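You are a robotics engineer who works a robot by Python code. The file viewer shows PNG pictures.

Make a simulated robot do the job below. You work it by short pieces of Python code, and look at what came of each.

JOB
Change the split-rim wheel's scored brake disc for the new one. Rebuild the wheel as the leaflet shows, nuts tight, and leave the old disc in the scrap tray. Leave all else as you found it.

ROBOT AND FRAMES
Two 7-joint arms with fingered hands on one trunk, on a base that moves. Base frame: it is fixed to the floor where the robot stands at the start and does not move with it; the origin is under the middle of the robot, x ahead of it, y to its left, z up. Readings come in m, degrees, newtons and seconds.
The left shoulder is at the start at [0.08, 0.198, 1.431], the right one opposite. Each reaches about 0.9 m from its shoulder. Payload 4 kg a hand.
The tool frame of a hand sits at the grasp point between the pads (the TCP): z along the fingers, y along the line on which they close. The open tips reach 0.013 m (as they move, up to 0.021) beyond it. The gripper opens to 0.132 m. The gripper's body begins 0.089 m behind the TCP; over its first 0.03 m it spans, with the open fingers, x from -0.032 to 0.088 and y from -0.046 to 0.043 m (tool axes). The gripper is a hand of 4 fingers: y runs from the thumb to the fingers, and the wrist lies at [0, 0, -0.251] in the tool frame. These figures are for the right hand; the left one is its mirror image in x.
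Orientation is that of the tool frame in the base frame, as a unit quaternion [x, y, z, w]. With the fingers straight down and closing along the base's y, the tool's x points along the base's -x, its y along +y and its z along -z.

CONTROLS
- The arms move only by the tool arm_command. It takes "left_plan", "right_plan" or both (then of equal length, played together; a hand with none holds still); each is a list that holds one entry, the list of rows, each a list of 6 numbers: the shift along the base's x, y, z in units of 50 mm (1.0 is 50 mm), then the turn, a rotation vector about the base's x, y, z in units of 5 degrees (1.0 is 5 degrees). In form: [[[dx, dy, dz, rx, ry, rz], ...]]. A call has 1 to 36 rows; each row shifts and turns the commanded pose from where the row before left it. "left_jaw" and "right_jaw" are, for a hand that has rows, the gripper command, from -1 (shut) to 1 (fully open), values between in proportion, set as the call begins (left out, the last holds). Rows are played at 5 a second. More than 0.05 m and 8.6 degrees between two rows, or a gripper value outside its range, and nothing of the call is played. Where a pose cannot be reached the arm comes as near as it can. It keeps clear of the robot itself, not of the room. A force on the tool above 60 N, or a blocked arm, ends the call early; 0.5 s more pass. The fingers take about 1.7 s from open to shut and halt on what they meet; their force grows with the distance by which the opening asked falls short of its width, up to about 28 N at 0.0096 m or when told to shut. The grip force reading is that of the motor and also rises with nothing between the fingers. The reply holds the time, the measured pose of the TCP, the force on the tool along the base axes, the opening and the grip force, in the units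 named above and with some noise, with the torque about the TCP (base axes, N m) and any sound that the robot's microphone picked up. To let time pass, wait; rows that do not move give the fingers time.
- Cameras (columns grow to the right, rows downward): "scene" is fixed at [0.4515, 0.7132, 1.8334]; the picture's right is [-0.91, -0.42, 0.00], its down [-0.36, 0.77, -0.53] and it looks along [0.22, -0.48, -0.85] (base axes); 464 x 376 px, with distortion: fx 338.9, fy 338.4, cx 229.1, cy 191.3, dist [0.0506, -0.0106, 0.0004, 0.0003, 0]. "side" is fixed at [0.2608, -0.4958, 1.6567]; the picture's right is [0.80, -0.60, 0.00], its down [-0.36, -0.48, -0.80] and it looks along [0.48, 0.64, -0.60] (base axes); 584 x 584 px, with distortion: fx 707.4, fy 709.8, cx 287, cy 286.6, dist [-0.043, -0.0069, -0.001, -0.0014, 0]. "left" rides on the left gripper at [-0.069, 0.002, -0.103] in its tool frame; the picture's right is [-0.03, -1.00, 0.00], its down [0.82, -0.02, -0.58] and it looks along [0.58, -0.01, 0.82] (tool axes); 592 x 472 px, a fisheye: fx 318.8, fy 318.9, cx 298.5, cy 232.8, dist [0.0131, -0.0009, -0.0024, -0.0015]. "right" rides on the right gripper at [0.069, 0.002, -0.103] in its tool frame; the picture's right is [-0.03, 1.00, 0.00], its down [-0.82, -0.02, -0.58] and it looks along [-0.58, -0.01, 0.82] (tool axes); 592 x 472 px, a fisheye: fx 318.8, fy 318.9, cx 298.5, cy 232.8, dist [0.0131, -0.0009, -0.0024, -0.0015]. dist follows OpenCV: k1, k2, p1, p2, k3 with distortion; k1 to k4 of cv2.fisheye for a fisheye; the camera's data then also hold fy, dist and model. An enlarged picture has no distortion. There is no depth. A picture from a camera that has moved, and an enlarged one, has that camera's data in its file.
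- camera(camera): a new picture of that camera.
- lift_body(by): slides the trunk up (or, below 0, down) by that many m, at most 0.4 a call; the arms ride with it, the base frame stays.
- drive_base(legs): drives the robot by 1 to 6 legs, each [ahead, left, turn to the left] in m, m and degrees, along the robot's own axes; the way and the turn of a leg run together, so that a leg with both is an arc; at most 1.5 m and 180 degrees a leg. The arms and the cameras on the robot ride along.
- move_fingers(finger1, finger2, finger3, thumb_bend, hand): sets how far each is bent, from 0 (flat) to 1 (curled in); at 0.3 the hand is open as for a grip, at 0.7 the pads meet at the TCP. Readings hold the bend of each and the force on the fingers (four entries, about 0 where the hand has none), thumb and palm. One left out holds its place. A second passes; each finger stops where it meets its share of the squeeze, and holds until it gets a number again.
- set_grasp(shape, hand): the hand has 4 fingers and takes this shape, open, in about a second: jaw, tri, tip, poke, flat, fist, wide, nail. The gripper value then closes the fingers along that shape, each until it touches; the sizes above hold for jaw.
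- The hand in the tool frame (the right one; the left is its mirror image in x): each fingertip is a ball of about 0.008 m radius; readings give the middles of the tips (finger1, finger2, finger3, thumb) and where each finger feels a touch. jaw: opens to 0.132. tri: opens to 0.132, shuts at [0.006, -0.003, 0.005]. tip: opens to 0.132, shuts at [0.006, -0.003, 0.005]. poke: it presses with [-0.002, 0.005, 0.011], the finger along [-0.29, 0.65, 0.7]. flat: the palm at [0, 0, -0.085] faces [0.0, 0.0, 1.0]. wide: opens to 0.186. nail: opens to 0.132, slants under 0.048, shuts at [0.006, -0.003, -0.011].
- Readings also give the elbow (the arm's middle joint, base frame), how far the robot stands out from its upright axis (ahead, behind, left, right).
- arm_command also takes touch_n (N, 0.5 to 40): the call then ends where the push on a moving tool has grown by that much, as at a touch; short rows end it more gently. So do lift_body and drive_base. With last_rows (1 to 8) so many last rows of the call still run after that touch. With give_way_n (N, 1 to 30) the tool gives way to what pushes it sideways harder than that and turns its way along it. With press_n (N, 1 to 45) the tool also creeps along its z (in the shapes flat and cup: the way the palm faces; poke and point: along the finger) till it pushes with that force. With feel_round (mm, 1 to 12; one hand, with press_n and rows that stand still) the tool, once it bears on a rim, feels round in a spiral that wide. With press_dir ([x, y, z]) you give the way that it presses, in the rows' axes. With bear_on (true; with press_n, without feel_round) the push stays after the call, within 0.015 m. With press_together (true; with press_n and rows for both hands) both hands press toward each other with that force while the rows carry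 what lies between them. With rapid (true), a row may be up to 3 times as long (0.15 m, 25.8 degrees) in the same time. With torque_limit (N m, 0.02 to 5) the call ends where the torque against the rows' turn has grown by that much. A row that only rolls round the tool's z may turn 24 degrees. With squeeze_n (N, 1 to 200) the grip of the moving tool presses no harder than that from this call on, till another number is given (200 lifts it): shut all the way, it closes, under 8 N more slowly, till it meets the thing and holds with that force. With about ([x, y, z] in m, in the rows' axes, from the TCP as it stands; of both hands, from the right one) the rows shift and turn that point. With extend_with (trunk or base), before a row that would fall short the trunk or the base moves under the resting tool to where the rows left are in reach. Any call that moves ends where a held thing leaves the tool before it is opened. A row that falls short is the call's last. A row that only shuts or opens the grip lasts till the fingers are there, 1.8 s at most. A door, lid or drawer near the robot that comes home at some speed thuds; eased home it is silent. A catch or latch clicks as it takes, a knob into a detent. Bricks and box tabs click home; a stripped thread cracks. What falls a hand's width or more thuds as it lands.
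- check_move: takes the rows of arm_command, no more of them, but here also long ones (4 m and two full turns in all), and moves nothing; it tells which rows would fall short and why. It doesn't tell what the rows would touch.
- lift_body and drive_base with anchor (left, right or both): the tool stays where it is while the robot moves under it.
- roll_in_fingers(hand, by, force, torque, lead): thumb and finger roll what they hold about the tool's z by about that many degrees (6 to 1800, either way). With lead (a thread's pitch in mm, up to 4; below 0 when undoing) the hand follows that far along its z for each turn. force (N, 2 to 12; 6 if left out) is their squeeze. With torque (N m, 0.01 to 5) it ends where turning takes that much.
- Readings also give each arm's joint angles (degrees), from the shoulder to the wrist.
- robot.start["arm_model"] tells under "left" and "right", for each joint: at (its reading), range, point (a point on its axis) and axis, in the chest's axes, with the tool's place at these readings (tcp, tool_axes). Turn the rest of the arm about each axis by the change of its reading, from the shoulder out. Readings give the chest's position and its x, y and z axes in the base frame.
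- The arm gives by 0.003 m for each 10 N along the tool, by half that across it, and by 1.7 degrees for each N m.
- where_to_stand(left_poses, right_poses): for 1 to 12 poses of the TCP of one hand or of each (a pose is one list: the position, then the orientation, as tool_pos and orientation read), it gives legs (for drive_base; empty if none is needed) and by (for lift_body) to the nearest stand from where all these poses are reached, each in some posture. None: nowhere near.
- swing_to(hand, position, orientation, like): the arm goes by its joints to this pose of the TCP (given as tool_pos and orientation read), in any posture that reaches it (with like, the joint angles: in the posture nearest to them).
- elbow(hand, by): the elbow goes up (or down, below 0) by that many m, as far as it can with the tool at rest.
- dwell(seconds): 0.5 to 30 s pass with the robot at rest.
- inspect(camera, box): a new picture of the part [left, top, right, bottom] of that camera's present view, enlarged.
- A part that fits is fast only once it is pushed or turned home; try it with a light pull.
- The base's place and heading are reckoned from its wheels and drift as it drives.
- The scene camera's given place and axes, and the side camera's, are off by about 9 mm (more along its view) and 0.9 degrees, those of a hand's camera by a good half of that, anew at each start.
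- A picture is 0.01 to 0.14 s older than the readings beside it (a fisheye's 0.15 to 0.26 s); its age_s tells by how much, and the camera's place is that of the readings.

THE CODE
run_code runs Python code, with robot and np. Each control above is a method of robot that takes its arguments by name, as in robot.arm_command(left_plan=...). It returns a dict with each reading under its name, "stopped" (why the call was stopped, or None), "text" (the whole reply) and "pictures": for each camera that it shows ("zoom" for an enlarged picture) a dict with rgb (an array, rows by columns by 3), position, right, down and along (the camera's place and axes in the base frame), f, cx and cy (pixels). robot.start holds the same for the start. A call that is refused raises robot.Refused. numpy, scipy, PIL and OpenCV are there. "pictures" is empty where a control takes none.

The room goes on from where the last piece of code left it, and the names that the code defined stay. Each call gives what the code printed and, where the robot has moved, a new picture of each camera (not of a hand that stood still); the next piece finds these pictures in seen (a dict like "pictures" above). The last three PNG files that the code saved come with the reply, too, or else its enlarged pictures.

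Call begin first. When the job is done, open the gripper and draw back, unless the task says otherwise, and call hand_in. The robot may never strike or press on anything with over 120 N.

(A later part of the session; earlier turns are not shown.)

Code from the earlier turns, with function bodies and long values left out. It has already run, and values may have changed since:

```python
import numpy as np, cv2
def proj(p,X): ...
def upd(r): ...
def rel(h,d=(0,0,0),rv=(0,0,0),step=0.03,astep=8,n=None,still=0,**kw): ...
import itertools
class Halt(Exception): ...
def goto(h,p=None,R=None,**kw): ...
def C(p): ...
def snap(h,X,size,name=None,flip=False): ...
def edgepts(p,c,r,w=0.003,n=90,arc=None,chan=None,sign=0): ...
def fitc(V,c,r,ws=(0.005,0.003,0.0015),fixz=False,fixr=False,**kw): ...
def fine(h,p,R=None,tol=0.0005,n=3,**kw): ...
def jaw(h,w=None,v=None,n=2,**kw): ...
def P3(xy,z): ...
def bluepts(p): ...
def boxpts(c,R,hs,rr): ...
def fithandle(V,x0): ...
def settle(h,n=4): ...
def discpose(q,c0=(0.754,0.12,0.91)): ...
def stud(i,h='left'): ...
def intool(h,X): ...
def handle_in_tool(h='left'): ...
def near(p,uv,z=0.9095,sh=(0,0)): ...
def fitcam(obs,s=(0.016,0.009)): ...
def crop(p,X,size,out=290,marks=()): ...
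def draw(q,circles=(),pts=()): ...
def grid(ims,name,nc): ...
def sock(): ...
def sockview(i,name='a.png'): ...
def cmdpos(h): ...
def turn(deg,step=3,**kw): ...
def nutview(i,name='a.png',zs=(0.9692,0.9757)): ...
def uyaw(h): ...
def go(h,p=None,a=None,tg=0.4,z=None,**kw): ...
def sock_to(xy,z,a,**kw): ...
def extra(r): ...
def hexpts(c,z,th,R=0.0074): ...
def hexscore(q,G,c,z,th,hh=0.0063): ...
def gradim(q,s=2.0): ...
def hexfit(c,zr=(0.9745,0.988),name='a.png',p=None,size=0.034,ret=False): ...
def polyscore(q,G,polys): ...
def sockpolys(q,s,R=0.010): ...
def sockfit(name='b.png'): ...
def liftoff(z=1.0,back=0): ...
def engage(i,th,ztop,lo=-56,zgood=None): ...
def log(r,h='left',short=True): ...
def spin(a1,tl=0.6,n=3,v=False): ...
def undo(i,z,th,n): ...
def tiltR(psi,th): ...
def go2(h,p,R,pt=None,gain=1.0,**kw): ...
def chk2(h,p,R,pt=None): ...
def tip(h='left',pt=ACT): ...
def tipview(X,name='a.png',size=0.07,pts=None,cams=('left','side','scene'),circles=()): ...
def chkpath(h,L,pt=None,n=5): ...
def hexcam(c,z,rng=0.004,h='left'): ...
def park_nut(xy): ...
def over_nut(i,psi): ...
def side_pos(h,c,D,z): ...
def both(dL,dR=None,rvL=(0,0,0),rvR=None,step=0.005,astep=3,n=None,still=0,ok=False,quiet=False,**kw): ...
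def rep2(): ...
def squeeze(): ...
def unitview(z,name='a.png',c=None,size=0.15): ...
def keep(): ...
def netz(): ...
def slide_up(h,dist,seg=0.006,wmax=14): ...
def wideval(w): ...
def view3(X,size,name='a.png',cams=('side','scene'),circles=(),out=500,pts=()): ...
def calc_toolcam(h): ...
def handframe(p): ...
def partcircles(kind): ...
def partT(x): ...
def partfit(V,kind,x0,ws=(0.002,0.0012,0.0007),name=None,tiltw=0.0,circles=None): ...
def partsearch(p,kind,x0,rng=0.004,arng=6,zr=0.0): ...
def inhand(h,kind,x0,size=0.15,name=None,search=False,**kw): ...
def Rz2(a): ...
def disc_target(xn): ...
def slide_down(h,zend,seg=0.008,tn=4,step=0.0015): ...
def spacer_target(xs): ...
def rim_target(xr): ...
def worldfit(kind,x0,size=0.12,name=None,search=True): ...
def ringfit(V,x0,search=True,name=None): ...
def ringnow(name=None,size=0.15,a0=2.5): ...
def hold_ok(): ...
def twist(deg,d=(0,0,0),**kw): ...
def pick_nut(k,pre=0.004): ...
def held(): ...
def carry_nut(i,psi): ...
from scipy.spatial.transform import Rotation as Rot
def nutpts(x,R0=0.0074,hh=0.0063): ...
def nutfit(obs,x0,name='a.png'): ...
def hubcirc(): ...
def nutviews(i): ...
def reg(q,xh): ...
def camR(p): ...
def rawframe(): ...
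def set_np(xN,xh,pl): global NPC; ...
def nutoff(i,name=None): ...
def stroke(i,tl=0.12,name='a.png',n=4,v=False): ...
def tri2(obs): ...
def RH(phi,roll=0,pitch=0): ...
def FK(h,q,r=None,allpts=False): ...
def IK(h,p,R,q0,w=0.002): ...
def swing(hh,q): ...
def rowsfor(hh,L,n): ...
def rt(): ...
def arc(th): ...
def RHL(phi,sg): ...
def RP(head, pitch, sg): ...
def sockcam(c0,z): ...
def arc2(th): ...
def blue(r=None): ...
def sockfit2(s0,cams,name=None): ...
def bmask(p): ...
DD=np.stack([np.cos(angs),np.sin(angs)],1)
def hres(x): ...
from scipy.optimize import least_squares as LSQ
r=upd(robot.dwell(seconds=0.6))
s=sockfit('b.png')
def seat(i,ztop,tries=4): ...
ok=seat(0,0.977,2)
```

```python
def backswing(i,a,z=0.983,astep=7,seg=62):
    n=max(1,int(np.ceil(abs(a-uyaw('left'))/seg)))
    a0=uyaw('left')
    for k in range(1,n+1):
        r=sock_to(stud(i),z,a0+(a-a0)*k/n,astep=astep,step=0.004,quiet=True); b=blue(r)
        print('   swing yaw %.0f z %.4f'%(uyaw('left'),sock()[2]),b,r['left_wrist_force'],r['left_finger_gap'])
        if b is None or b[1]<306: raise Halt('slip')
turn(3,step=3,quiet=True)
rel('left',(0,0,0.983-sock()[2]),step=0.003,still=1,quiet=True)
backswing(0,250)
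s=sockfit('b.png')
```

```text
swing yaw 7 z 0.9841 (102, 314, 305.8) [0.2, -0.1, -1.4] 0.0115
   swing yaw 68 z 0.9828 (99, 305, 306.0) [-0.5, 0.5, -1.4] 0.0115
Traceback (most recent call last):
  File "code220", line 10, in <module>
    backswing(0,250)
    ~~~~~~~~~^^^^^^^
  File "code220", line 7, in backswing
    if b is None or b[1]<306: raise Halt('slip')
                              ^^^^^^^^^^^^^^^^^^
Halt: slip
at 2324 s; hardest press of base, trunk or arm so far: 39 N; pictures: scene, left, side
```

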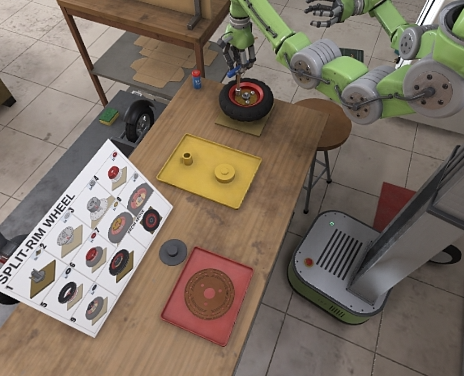

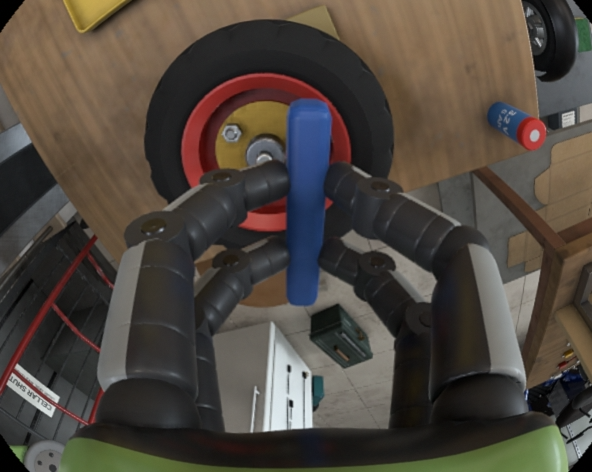

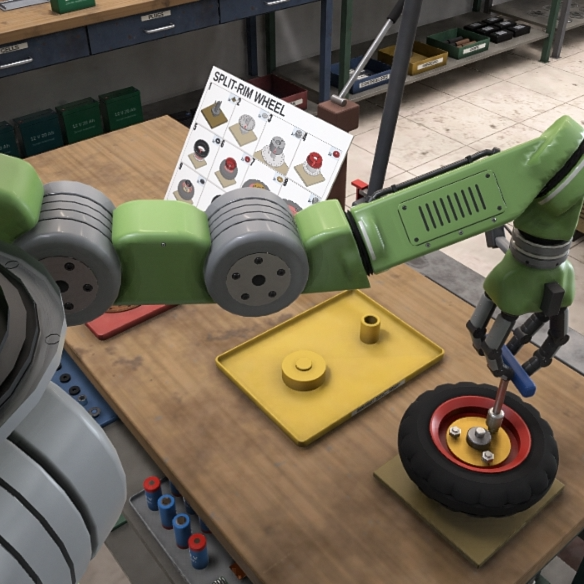

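```python
r=upd(robot.dwell(seconds=0.6)); print(r['left_mean force'], r['left_moment'], r['left_finger_gap'], r['left_finger forces'], r['left_touch'])
print(handle_in_tool().round(2))
SOCK=np.array([0.0004,-0.0003,0.1137])
s=sockfit('b.png'); print((s[:2]-stud(0))*1000)
```

```text
[-0.1, -0.2, -1.33] [0.02, -0.02, 0.0] 0.0115 [15.9, 14.6, 14.7, 0.1, 15.9, 0.1] [[-0.0178, 0.0082, 0.0045], [0.0181, 0.0077, 0.0037], [0.0181, -0.0078, 0.0046], [-0.0179, -0.0073, 0.0051]]
[-1.92  0.57 -0.68 -0.26 -8.49  4.36]
socket seen [ 0.8346 -0.1695  0.9782] minus reading mm [0.  1.3 2. ] in tool [ -0.8   0.2 111.7]
[-0.0928  1.4669]
at 2326 s; hardest press of base, trunk or arm so far: 39 N; pictures: scene, side, b.png
```

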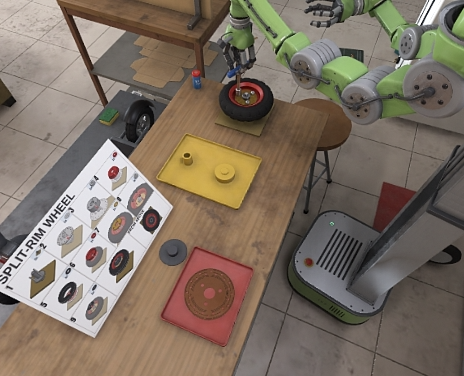

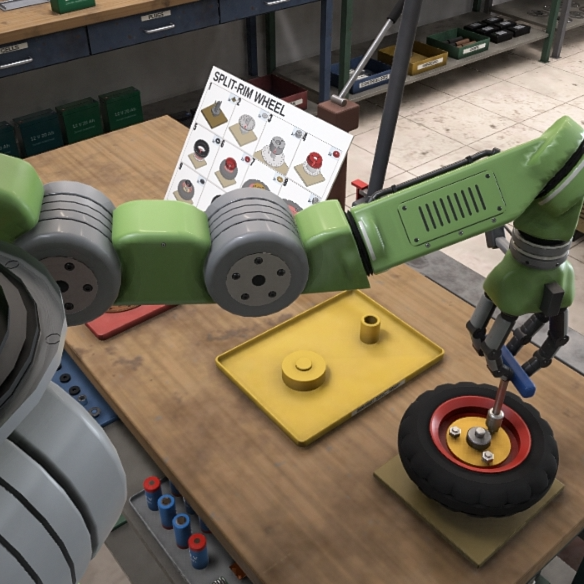

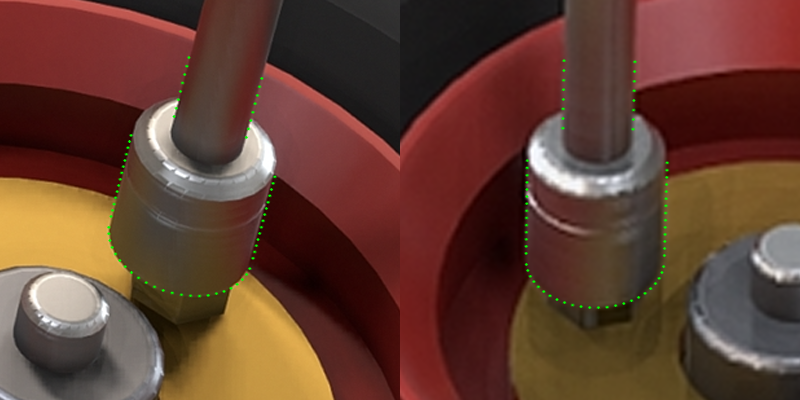

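```python
SOCK=np.array([0.0,0.0,0.1125])
ok=seat(0,0.9764,3); print(ok, blue())
s=sockfit('b.png'); print((s[:2]-stud(0))*1000)
```

```text
socket seen [ 0.8342 -0.1699  0.9801] minus reading mm [1.3 0.3 1.7] in tool [ -0.8  -1.1 110.8]
try 0 down to 0.9688 yaw 68 [ 0.5 -1.1] [-0.8, -0.3, 1.7]
True (99, 305, 306.1)
socket seen [ 0.8348 -0.1708  0.9699] minus reading mm [0.  1.4 1.1] in tool [ -1.3   0.5 111.4]
[0.1215 0.2346]
at 2329 s; hardest press of base, trunk or arm so far: 39 N; pictures: scene, left, side, b.png
```

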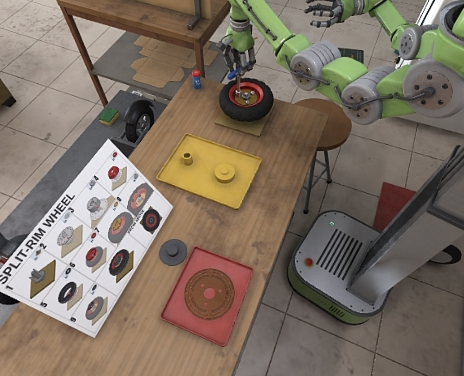

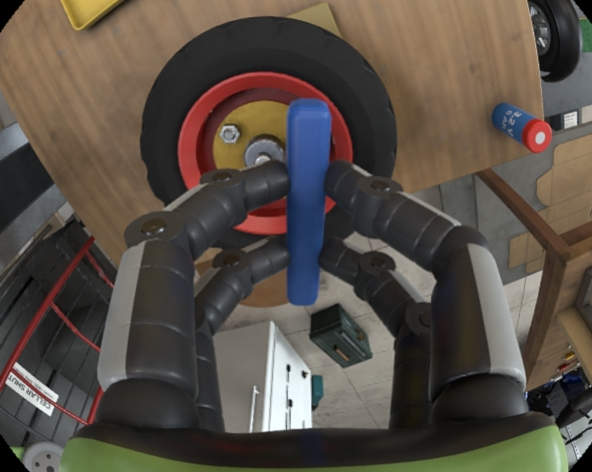

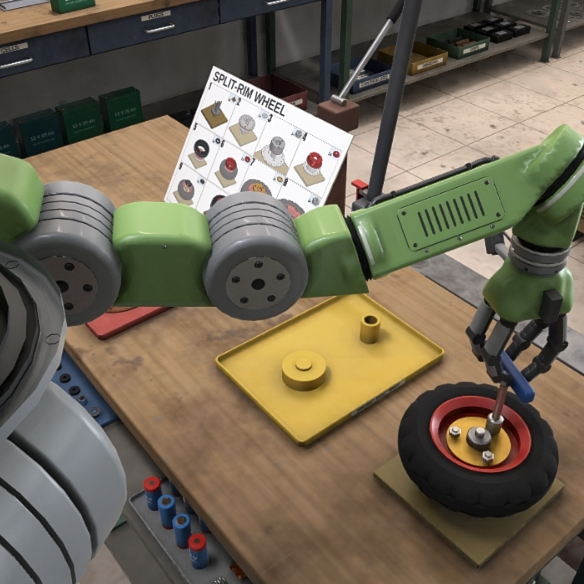

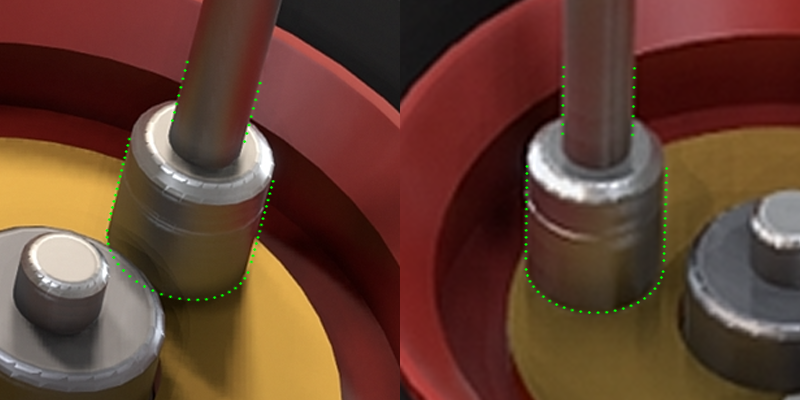

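```python
def hfit(c0,a0,cams=('side','scene','left'),name=None):
    Q={c:snap(c,c0,{'side':0.16,'scene':0.25,'left':0.16}[c]) for c in cams}; SUP={}
    for k,p in Q.items():
        im=np.asarray(p['rgb']).astype(int); m=((im[...,2]>im[...,0]+22)&(im[...,2]>im[...,1]+12)).astype(np.uint8)
        E=proj(p,c0+np.outer(np.linspace(-0.05,0.05,21),[np.cos(np.radians(a0)),np.sin(np.radians(a0)),0])); rr=0.022*p['f']/np.linalg.norm(c0-p['position'])
        near=np.zeros_like(m); [cv2.circle(near,(int(u),int(v)),int(rr),1,-1) for u,v in E]
        n,lab,st,cen=cv2.connectedComponentsWithStats(m*near); keep_=[j for j in range(1,n) if st[j,4]>0.15*st[1:,4].max()]
        SUP[k]=(np.argwhere(np.isin(lab,keep_))[:,::-1]@DD.T).max(0)+0.5
    def res(x):
        R=Rot.from_euler('ZY',x[3:5],degrees=True); rr=0.0043
        W=x[:3]+R.apply(np.array(list(itertools.product((-1,1),repeat=3)))*(np.array([0.0499,0.0075,0.008])-rr)); out=[]
        for k,p in Q.items():
            uv=proj(p,W); sc=p['f']/((W-p['position'])@p['along']); out.append((((uv@DD.T)+(sc*rr)[:,None]).max(0)-SUP[k])/sc.mean()*1000)
        return np.concatenate(out)
    s=LSQ(res,[*c0,a0,0],x_scale=[1e-3]*3+[1]*2,loss='cauchy',f_scale=0.4)
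    print('handle',s.x[:3].round(4),'heading %.1f pitch %.1f med res %.2f'%(s.x[3],s.x[4],np.median(abs(s.fun))))
    if name: grid([crop(p,c0,0.14,out=400)['rgb'] for p in Q.values()],name,len(Q))
    return s.x
r=jaw('left',0.022,n=6)
x=hfit(P3(stud(0),1.0755),68,name='a.png'); print((x[:2]-stud(0))*1000)
```

```text
l p [ 0.8356 -0.1711  1.0795] yaw 68.2 tilt [-0.3  0.1] F [-0.9, -0.2, -0.5] M [0.0, 0.0, 0.02] gap 0.0204 grip 0.0 
handle [ 0.8343 -0.1706  1.0751] heading 68.2 pitch 0.8 med res 0.29
[-0.3927  0.4282]
at 2331 s; hardest press of base, trunk or arm so far: 39 N; pictures: scene, left, side, a.png
```

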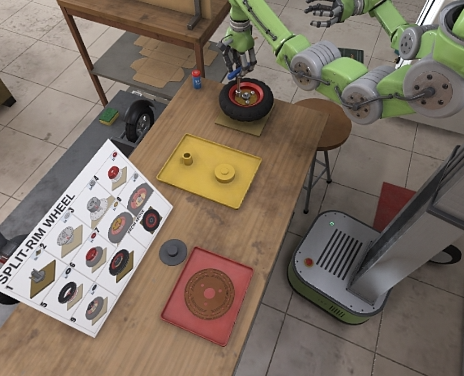

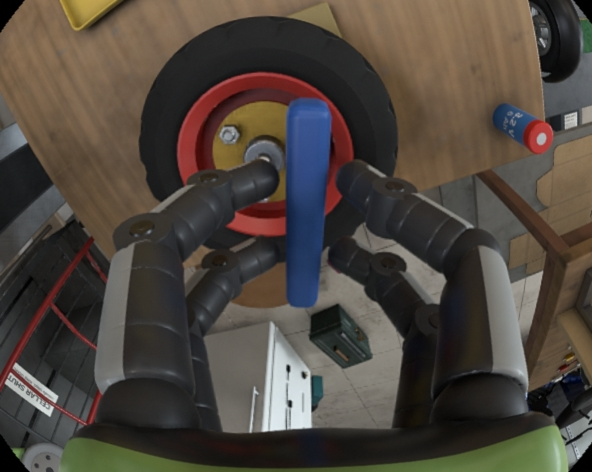

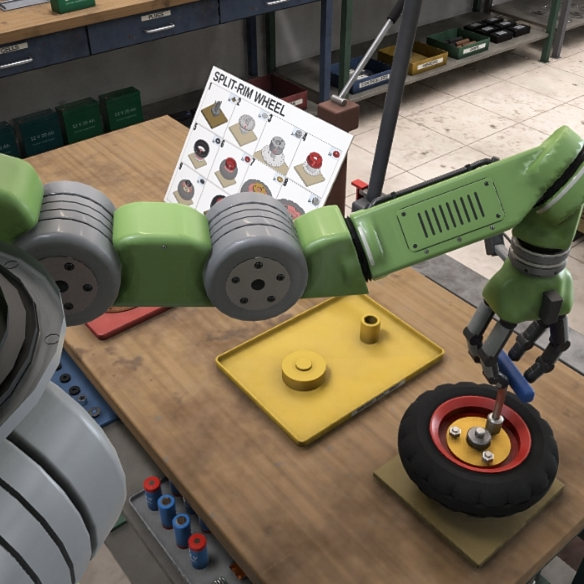

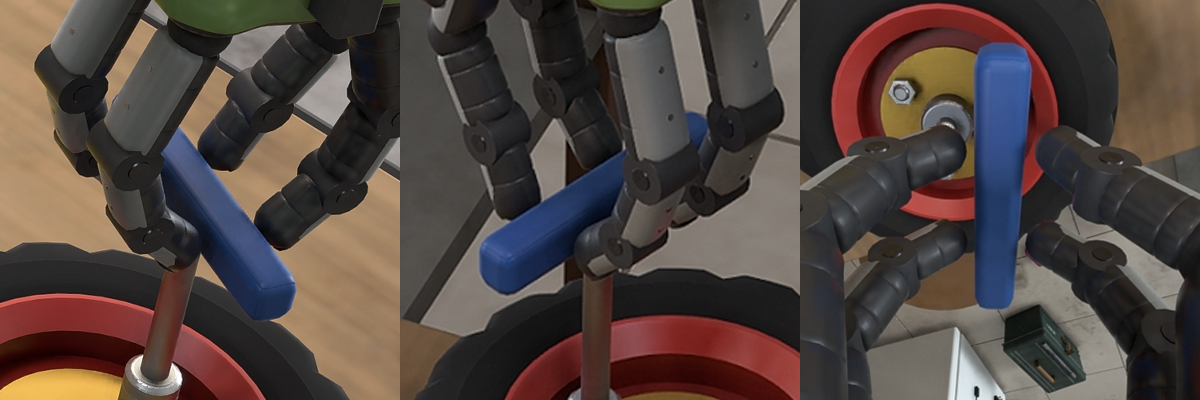

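```python
def release(w=0.03):
    jaw('left',0.022,n=5,quiet=True); jaw('left',w,n=3,quiet=True)
    go('left',None,None,z=1.106,step=0.006,still=1,quiet=True)
def approach(i,a,z=1.0755):
    a0=uyaw('left')
    if abs(a-a0)>1: rel('left',(0,0,0),(0,0,a-a0),astep=16,quiet=True)
    go('left',P3(stud(i),1.104),a,step=0.006,still=3,quiet=True)
    x=hfit(P3(stud(i),1.0752),a)
    if np.linalg.norm(x[:2]-stud(i))>0.004 or abs(x[3]-a)>8 or abs(x[2]-1.075)>0.003: raise Halt('handle off')
    r=go('left',P3(x[:2],z+0.001),x[3],step=0.004,touch_n=3,quiet=True)
    if r['stopped']: raise Halt('touch')
    r=go('left',P3(x[:2],z),x[3],still=2,quiet=True)
    t=handle_in_tool(); print('in tool',t.round(2),blue(r)); return t
release(); t=approach(0,248.2)
```

```text
handle [ 0.8349 -0.171   1.0748] heading 248.0 pitch -0.6 med res 0.33
in tool [ 0.31  0.61  1.07 -0.24 -1.48  0.52] (100, 312, 305.8)
at 2342 s; hardest press of base, trunk or arm so far: 39 N; pictures: scene, left, side, 4472_zoom.png, 4474_zoom.png, 4487_zoom.png
```

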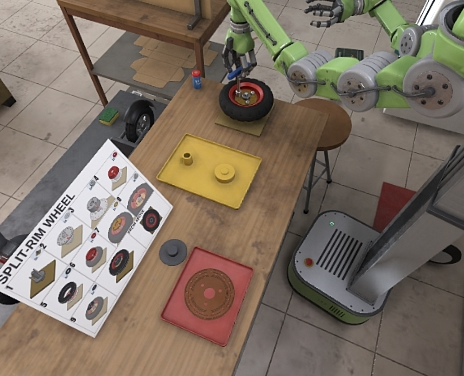

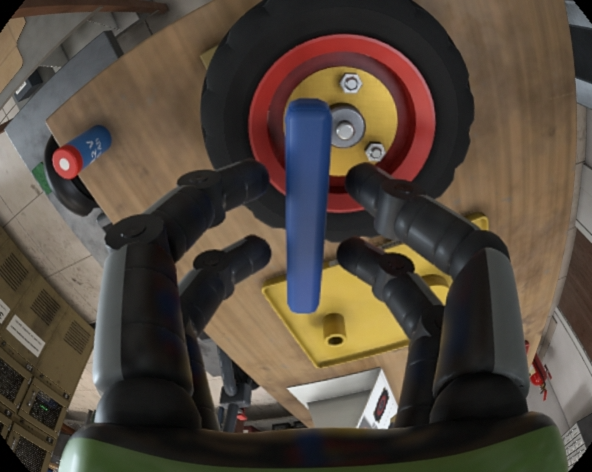

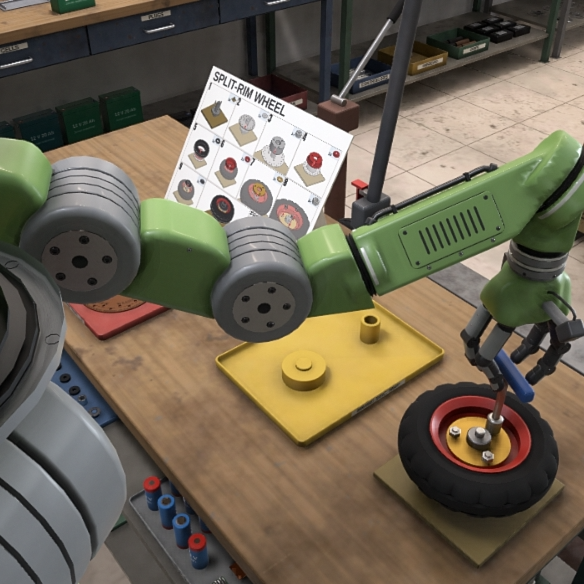

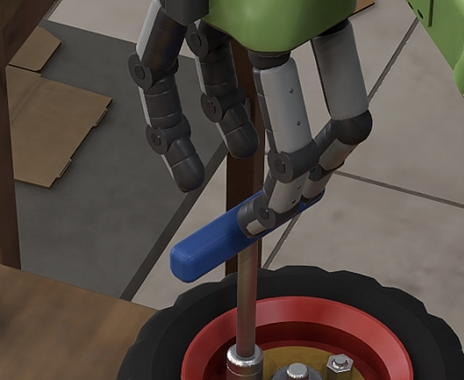

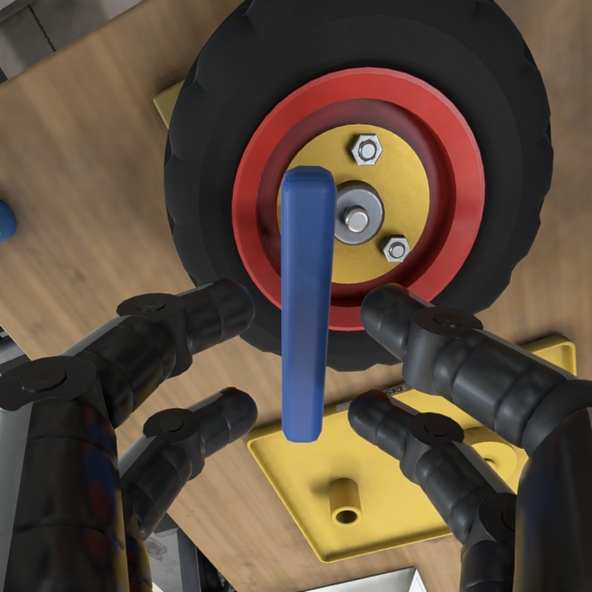

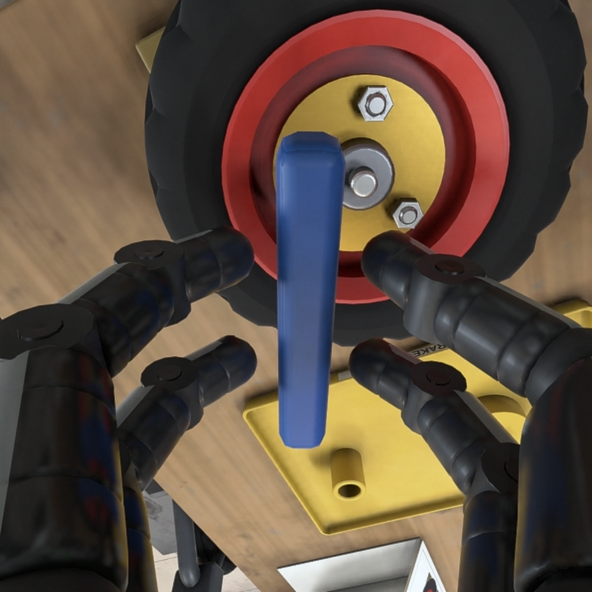

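```python
def gripw(sq=20):
    r=jaw('left',v=-1,n=6,squeeze_n=sq,quiet=True); print('gripped',r['left_finger_gap'],r['left_finger forces'],blue(r),r['left_wrist_force'])
def run_to(a1,tl=0.12,seg=30,step=7.5):
    while uyaw('left')>a1+2:
        d=max(-seg,a1-uyaw('left'))
        r=turn(d,step=step,torque_limit=tl,quiet=True); log(r)
        if r['stopped'] or r['left_moment'][2]>tl: print(r['stopped']); return True
        if r['left_wrist_force'][2]>3: rel('left',(0,0,0.0008),quiet=True)
    return False
SOCK=np.array([0.0,0.0,0.1065])
gripw(); rel('left',(0,0,0.0012),quiet=True)
print(run_to(-56)); print(blue())
```

```text
gripped 0.01 [19.5, 17.6, 17.0, 0.0, 19.9, 0.1] (100, 313, 304.1) [0.8, -0.4, 0.0]
   yaw 218 z 0.9700 F [0.1, -0.7, 0.5] M [-0.03, -0.02, -0.03] 
   yaw 188 z 0.9701 F [0.3, -0.6, 0.1] M [-0.01, -0.03, 0.04] 
   yaw 158 z 0.9703 F [0.2, -0.1, -0.6] M [-0.04, -0.11, 0.01] 
   yaw 128 z 0.9703 F [0.1, -0.2, -0.9] M [-0.03, -0.08, 0.01] 
   yaw 98 z 0.9703 F [0.7, -0.5, -0.4] M [-0.07, -0.01, 0.03] 
   yaw 68 z 0.9707 F [-0.7, -0.3, -1.2] M [-0.02, -0.05, -0.04] 
   yaw 38 z 0.9706 F [-0.2, -0.9, -0.2] M [-0.04, 0.02, 0.05] 
   yaw 8 z 0.9705 F [0.1, -1.0, -0.3] M [-0.07, 0.03, 0.06] 
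   yaw -22 z 0.9705 F [1.1, -0.5, -0.4] M [-0.06, 0.0, 0.09] 
   yaw -52 z 0.9703 F [0.0, -0.6, -0.1] M [-0.01, -0.05, 0.13] 
None
True
(99, 314, 303.7)
at 2357 s; hardest press of base, trunk or arm so far: 39 N; pictures: scene, left, side
```

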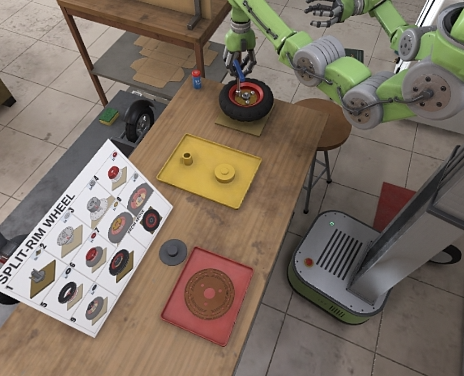

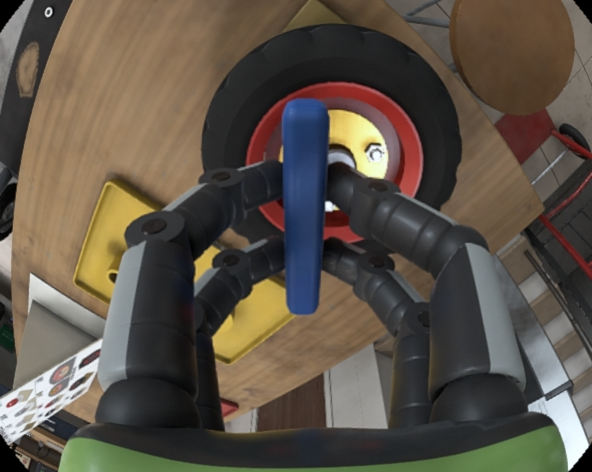

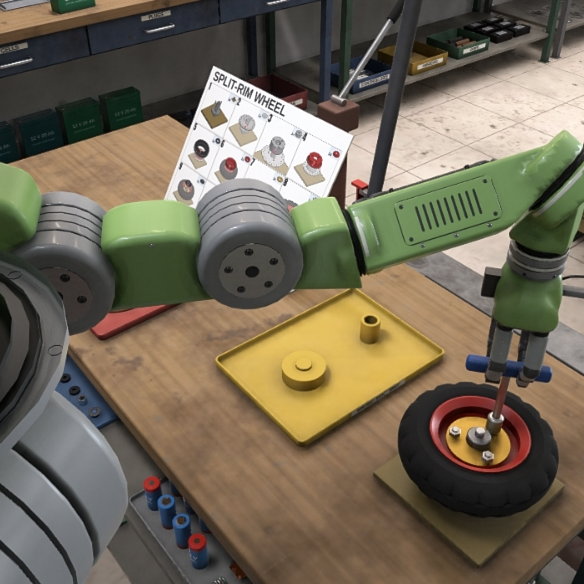

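```python
turn(2,step=2,quiet=True); a=uyaw('left'); release(); t=approach(0,a+180,z=1.0762)
gripw(22); rel('left',(0,0,0.0008),quiet=True)
def mz(n=3):
    return np.mean([upd(robot.dwell(seconds=0.5))['left_moment'][2] for _ in range(n)])
def creep(tmax=0.27,d=6,nmax=12):
    for k in range(nmax):
        r=turn(-d,step=2,torque_limit=0.2,quiet=True); m=(r['left_moment'][2]+2*mz(2))/3
        print('  yaw %.1f Mz %.3f F %s'%(uyaw('left'),m,r['left_wrist_force']),r['stopped'] or '')
        if m>tmax or r['stopped']: return True
    return False
creep(0.22,6,10); print(blue())
```

```text
handle [ 0.8349 -0.1709  1.0752] heading 130.6 pitch 0.1 med res 0.33
in tool [ 1.26 -0.45  3.8   1.04  0.18  0.56] (103, 313, 306.2)
gripped 0.0117 [20.3, 20.3, 19.6, 0.0, 20.9, 0.1] (103, 314, 307.0) [0.3, -0.7, -0.2]
  yaw 125.0 Mz 0.100 F [-0.9, 0.4, 0.2] 
  yaw 119.1 Mz 0.063 F [0.5, 0.2, 0.6] 
  yaw 113.2 Mz 0.067 F [-0.6, 0.0, 0.1] 
  yaw 107.2 Mz 0.080 F [-1.5, 0.5, 0.5] 
  yaw 101.4 Mz 0.087 F [0.5, 0.3, -0.6] 
  yaw 95.0 Mz 0.093 F [-0.4, 0.0, -0.3] 
  yaw 89.4 Mz 0.137 F [-0.4, 1.0, 0.6] 
  yaw 83.2 Mz 0.130 F [0.1, 0.9, -0.2] 
  yaw 77.3 Mz 0.100 F [0.6, 0.2, 0.0] 
  yaw 71.4 Mz 0.120 F [0.0, -0.3, -2.1] 
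(103, 314, 306.0)
at 2393 s; hardest press of base, trunk or arm so far: 39 N; pictures: scene, left, side, 4522_zoom.png, 4524_zoom.png, 4537_zoom.png
```

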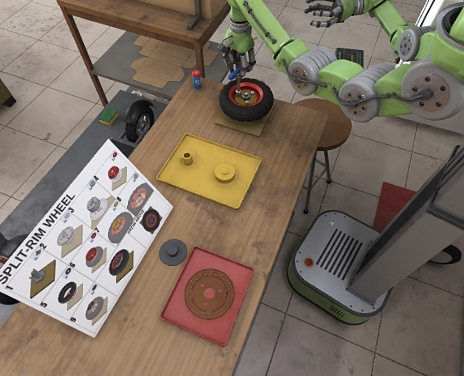

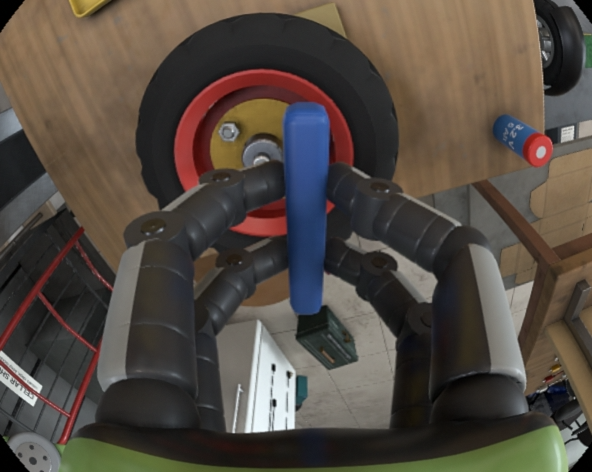

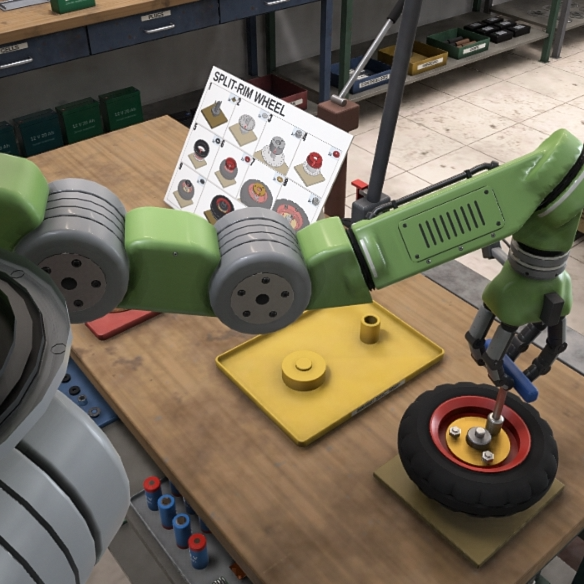

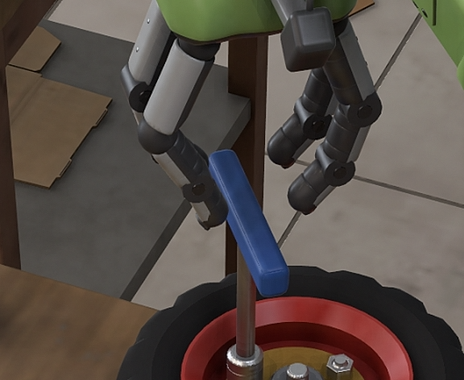

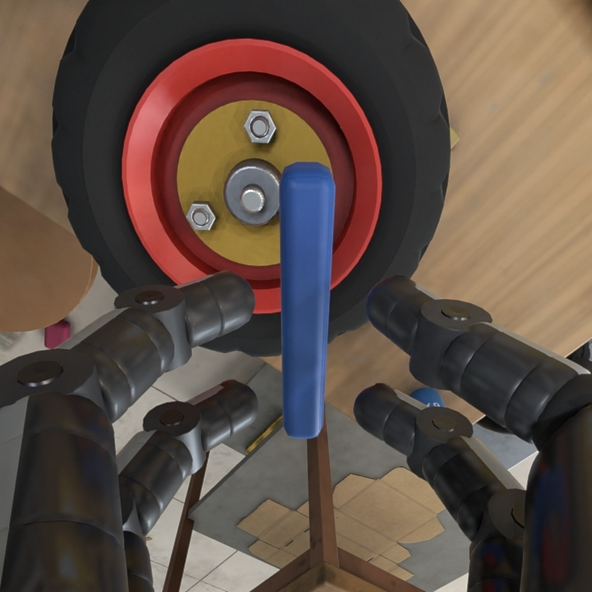

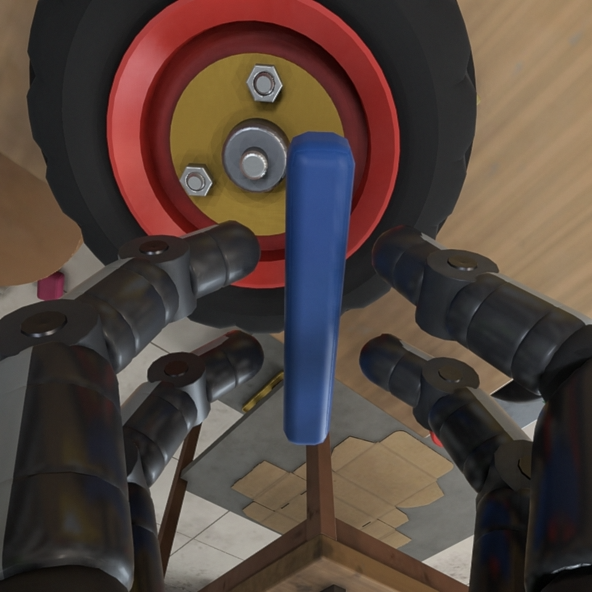

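```python
creep(0.24,6,12); print(blue(), handle_in_tool().round(1))
```

```text
yaw 65.2 Mz 0.130 F [0.3, 0.5, -0.5] 
  yaw 59.1 Mz 0.127 F [-0.5, -0.2, 0.8] 
  yaw 53.1 Mz 0.147 F [-0.5, 0.2, -0.2] 
  yaw 47.4 Mz 0.133 F [0.1, 0.2, -0.3] 
  yaw 41.3 Mz 0.183 F [0.5, 0.3, -2.9] 
  yaw 35.3 Mz 0.153 F [0.3, -0.4, -0.1] 
  yaw 29.4 Mz 0.260 F [-0.7, 0.3, -0.3] 
(103, 314, 305.6) [ 0.5  0.2  3.4 -2.2 -0.9  0.6]
at 2407 s; hardest press of base, trunk or arm so far: 39 N; pictures: scene, left, side, 4598_zoom.png
```

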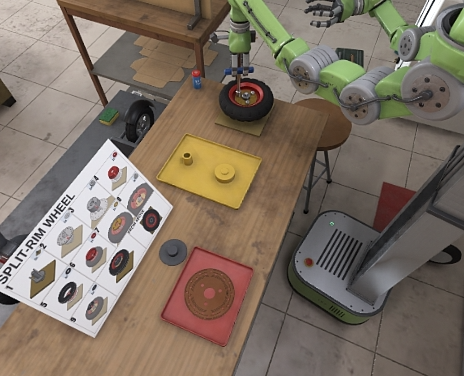

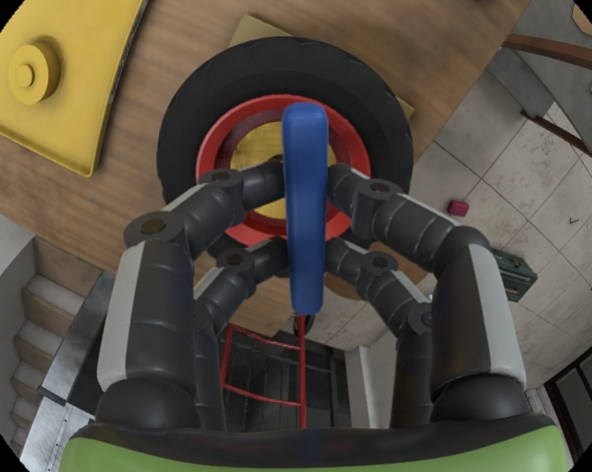

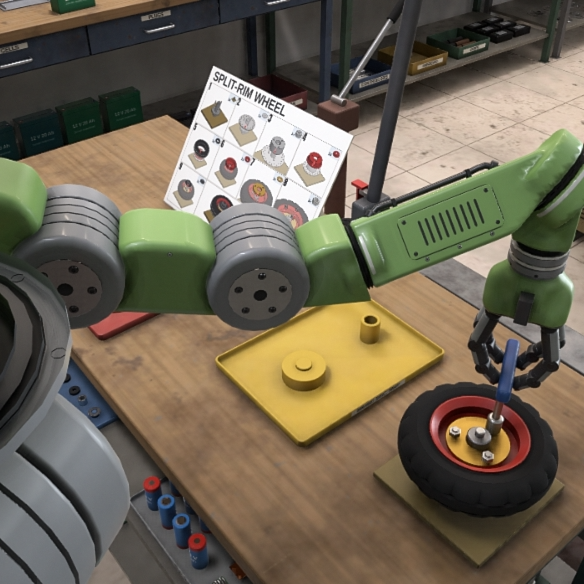

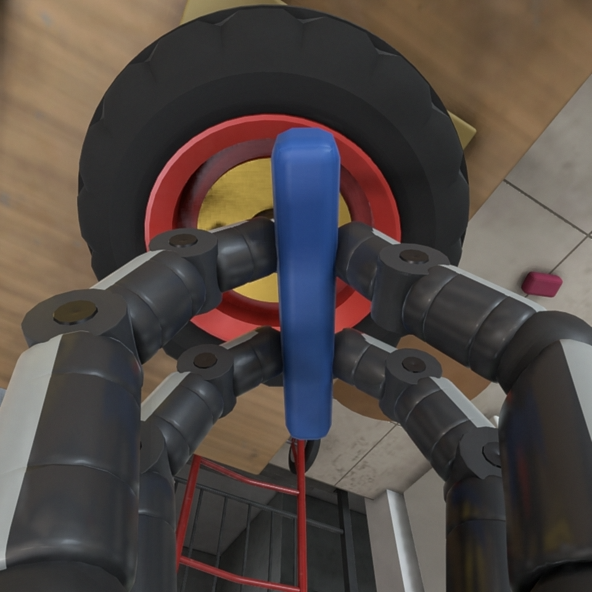

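```python
creep(0.33,2,3); print(blue(), handle_in_tool().round(1))
x=hfit(P3(stud(0),1.0752),uyaw('left'))
```

```text
yaw 27.2 Mz 0.193 F [-0.5, 1.2, -2.0] 
  yaw 25.3 Mz 0.187 F [0.8, 0.3, -1.9] 
  yaw 23.4 Mz 0.187 F [0.0, 0.2, -1.9] 
(103, 313, 305.8) [ 1.5  0.1  1.  -1.7 -1.1  0.7]
handle [ 0.8341 -0.1716  1.0761] heading 25.3 pitch -0.3 med res 0.24
at 2412 s; hardest press of base, trunk or arm so far: 39 N; pictures: scene, left, side, 4614_zoom.png, 4616_zoom.png, 4618_zoom.png
```

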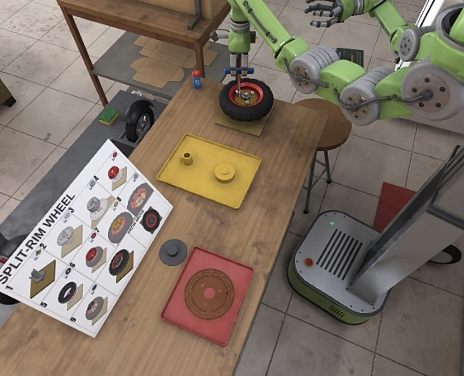

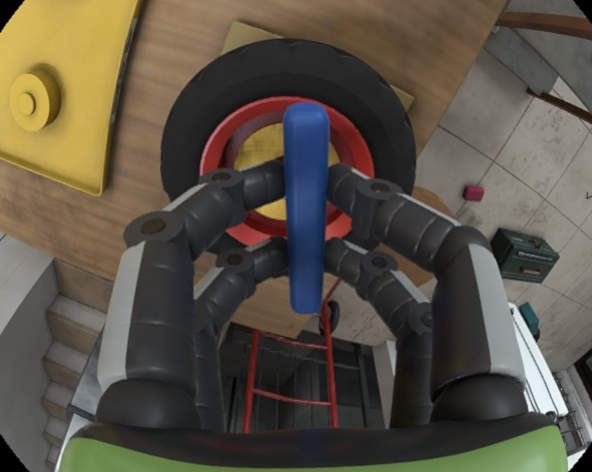

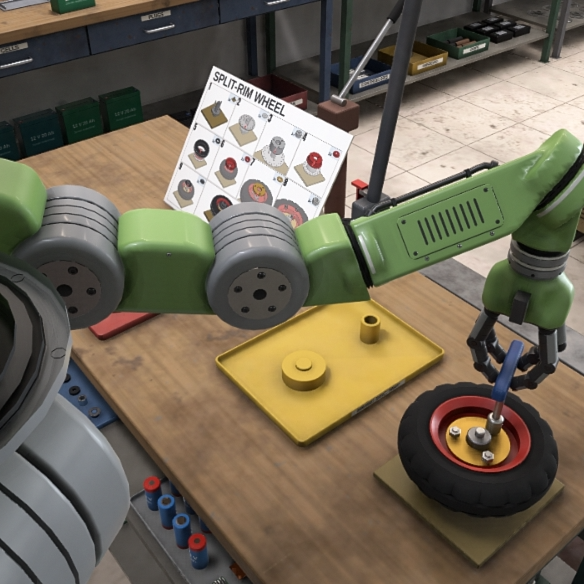

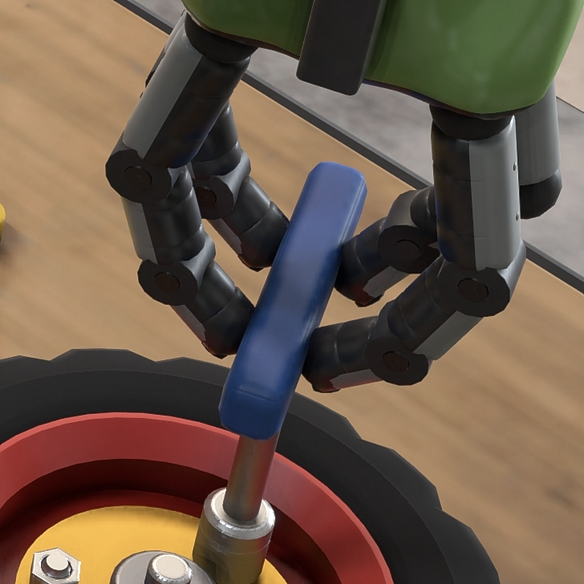

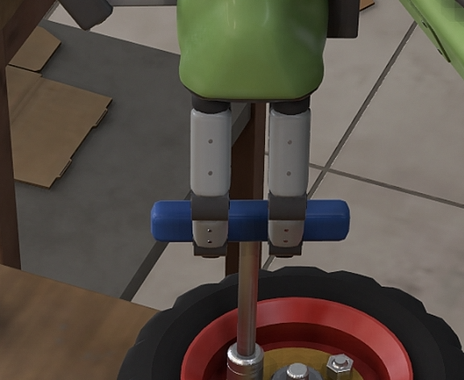

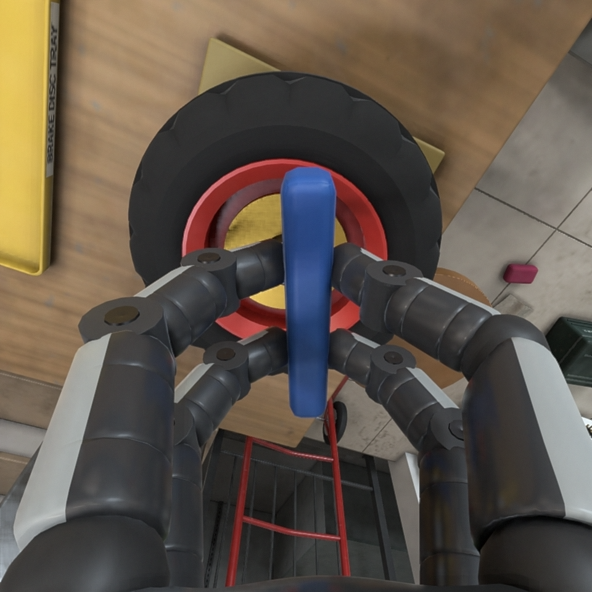

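```python
def creep(tmax=0.27,d=6,nmax=12,amin=-55):
    for k in range(nmax):
        if uyaw('left')-d<amin: print('end of range'); return False
        r=turn(-d,step=2,torque_limit=0.2,quiet=True); m=(r['left_moment'][2]+3*mz(3))/4
        print('  yaw %.1f Mz %.3f F %s'%(uyaw('left'),m,r['left_wrist_force']),r['stopped'] or '', [l for l in r['text'].split('\n') if 'sound' in l or 'heard' in l] or '')
        if m>tmax or r['stopped']: return True
    return False
creep(0.29,5,8); print(blue(), handle_in_tool().round(1))
```

```text
yaw 18.1 Mz 0.178 F [0.7, 1.0, -0.7]  
  yaw 13.3 Mz 0.165 F [0.0, 0.2, 1.1]  
  yaw 8.4 Mz 0.180 F [2.1, 0.5, -0.1]  
  yaw 3.1 Mz 0.180 F [1.0, 0.0, 0.5]  
  yaw -1.8 Mz 0.210 F [1.4, 0.7, -0.8]  
  > stopped in row 3 (left hand): the torque grew by the amount asked; the commanded pose is now the measured one
  yaw -4.0 Mz 0.230 F [1.0, 0.4, 0.7] stopped in row 3 (left hand): the torque grew by the amount asked; the commanded pose is now the measured one 
(103, 313, 305.3) [-0.7 -0.4  2.1 -3.6 -1.4  0.4]
at 2427 s; hardest press of base, trunk or arm so far: 39 N; pictures: scene, left, side, 4647_zoom.png
```

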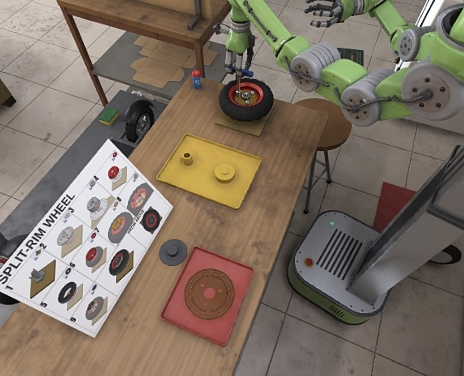

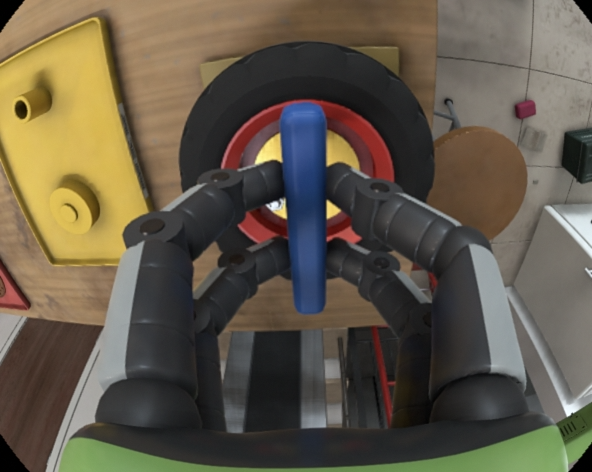

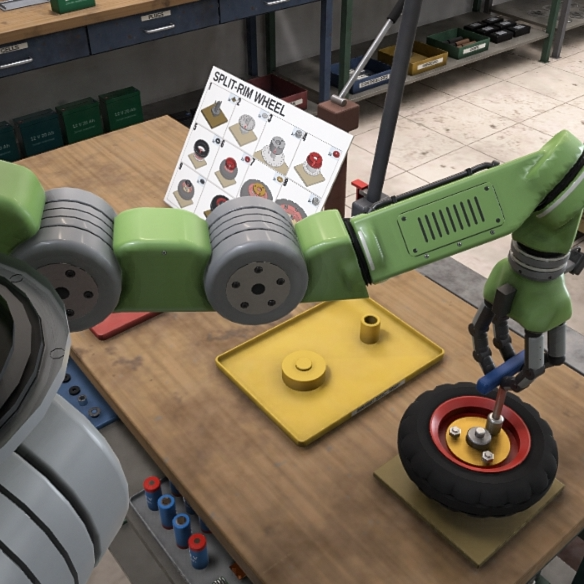

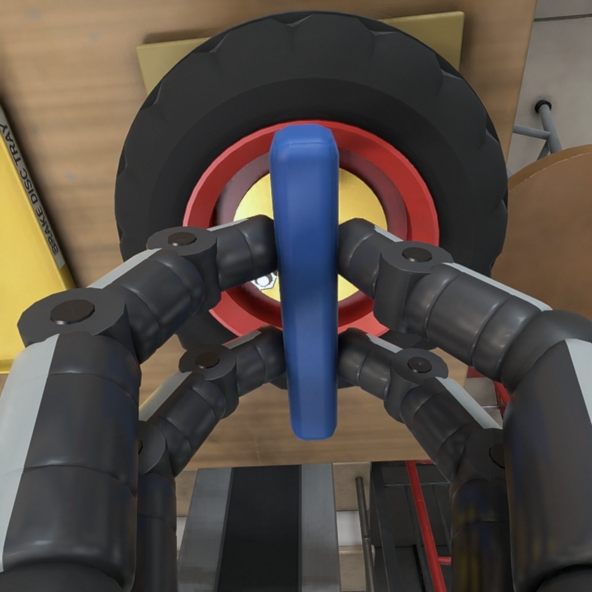

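```python
def hhead(): 
    return hfit(P3(sock()[:2],1.0755),uyaw('left')+2,cams=('side','scene'))[3]
h0=hhead()
for k in range(2):
    r=turn(-3,step=1.5,torque_limit=0.2,quiet=True); print(r['left_moment'],mz(3),uyaw('left'),r['stopped']); h1=hhead()
    if r['stopped'] or r['left_moment'][2]>0.35: break
```

```text
handle [ 0.8331 -0.1674  1.0707] heading 5.2 pitch 6.7 med res 0.43
  > stopped in row 2 (left hand): the torque grew by the amount asked; the commanded pose is now the measured one
[0.02, -0.02, 0.29] 0.31333333333333335 -5.0438964993062045 stopped in row 2 (left hand): the torque grew by the amount asked; the commanded pose is now the measured one
handle [ 0.8335 -0.1707  1.0741] heading 0.6 pitch 1.9 med res 0.56
at 2430 s; hardest press of base, trunk or arm so far: 39 N; pictures: scene, side, 4652_zoom.png, 4658_zoom.png, 4660_zoom.png
```

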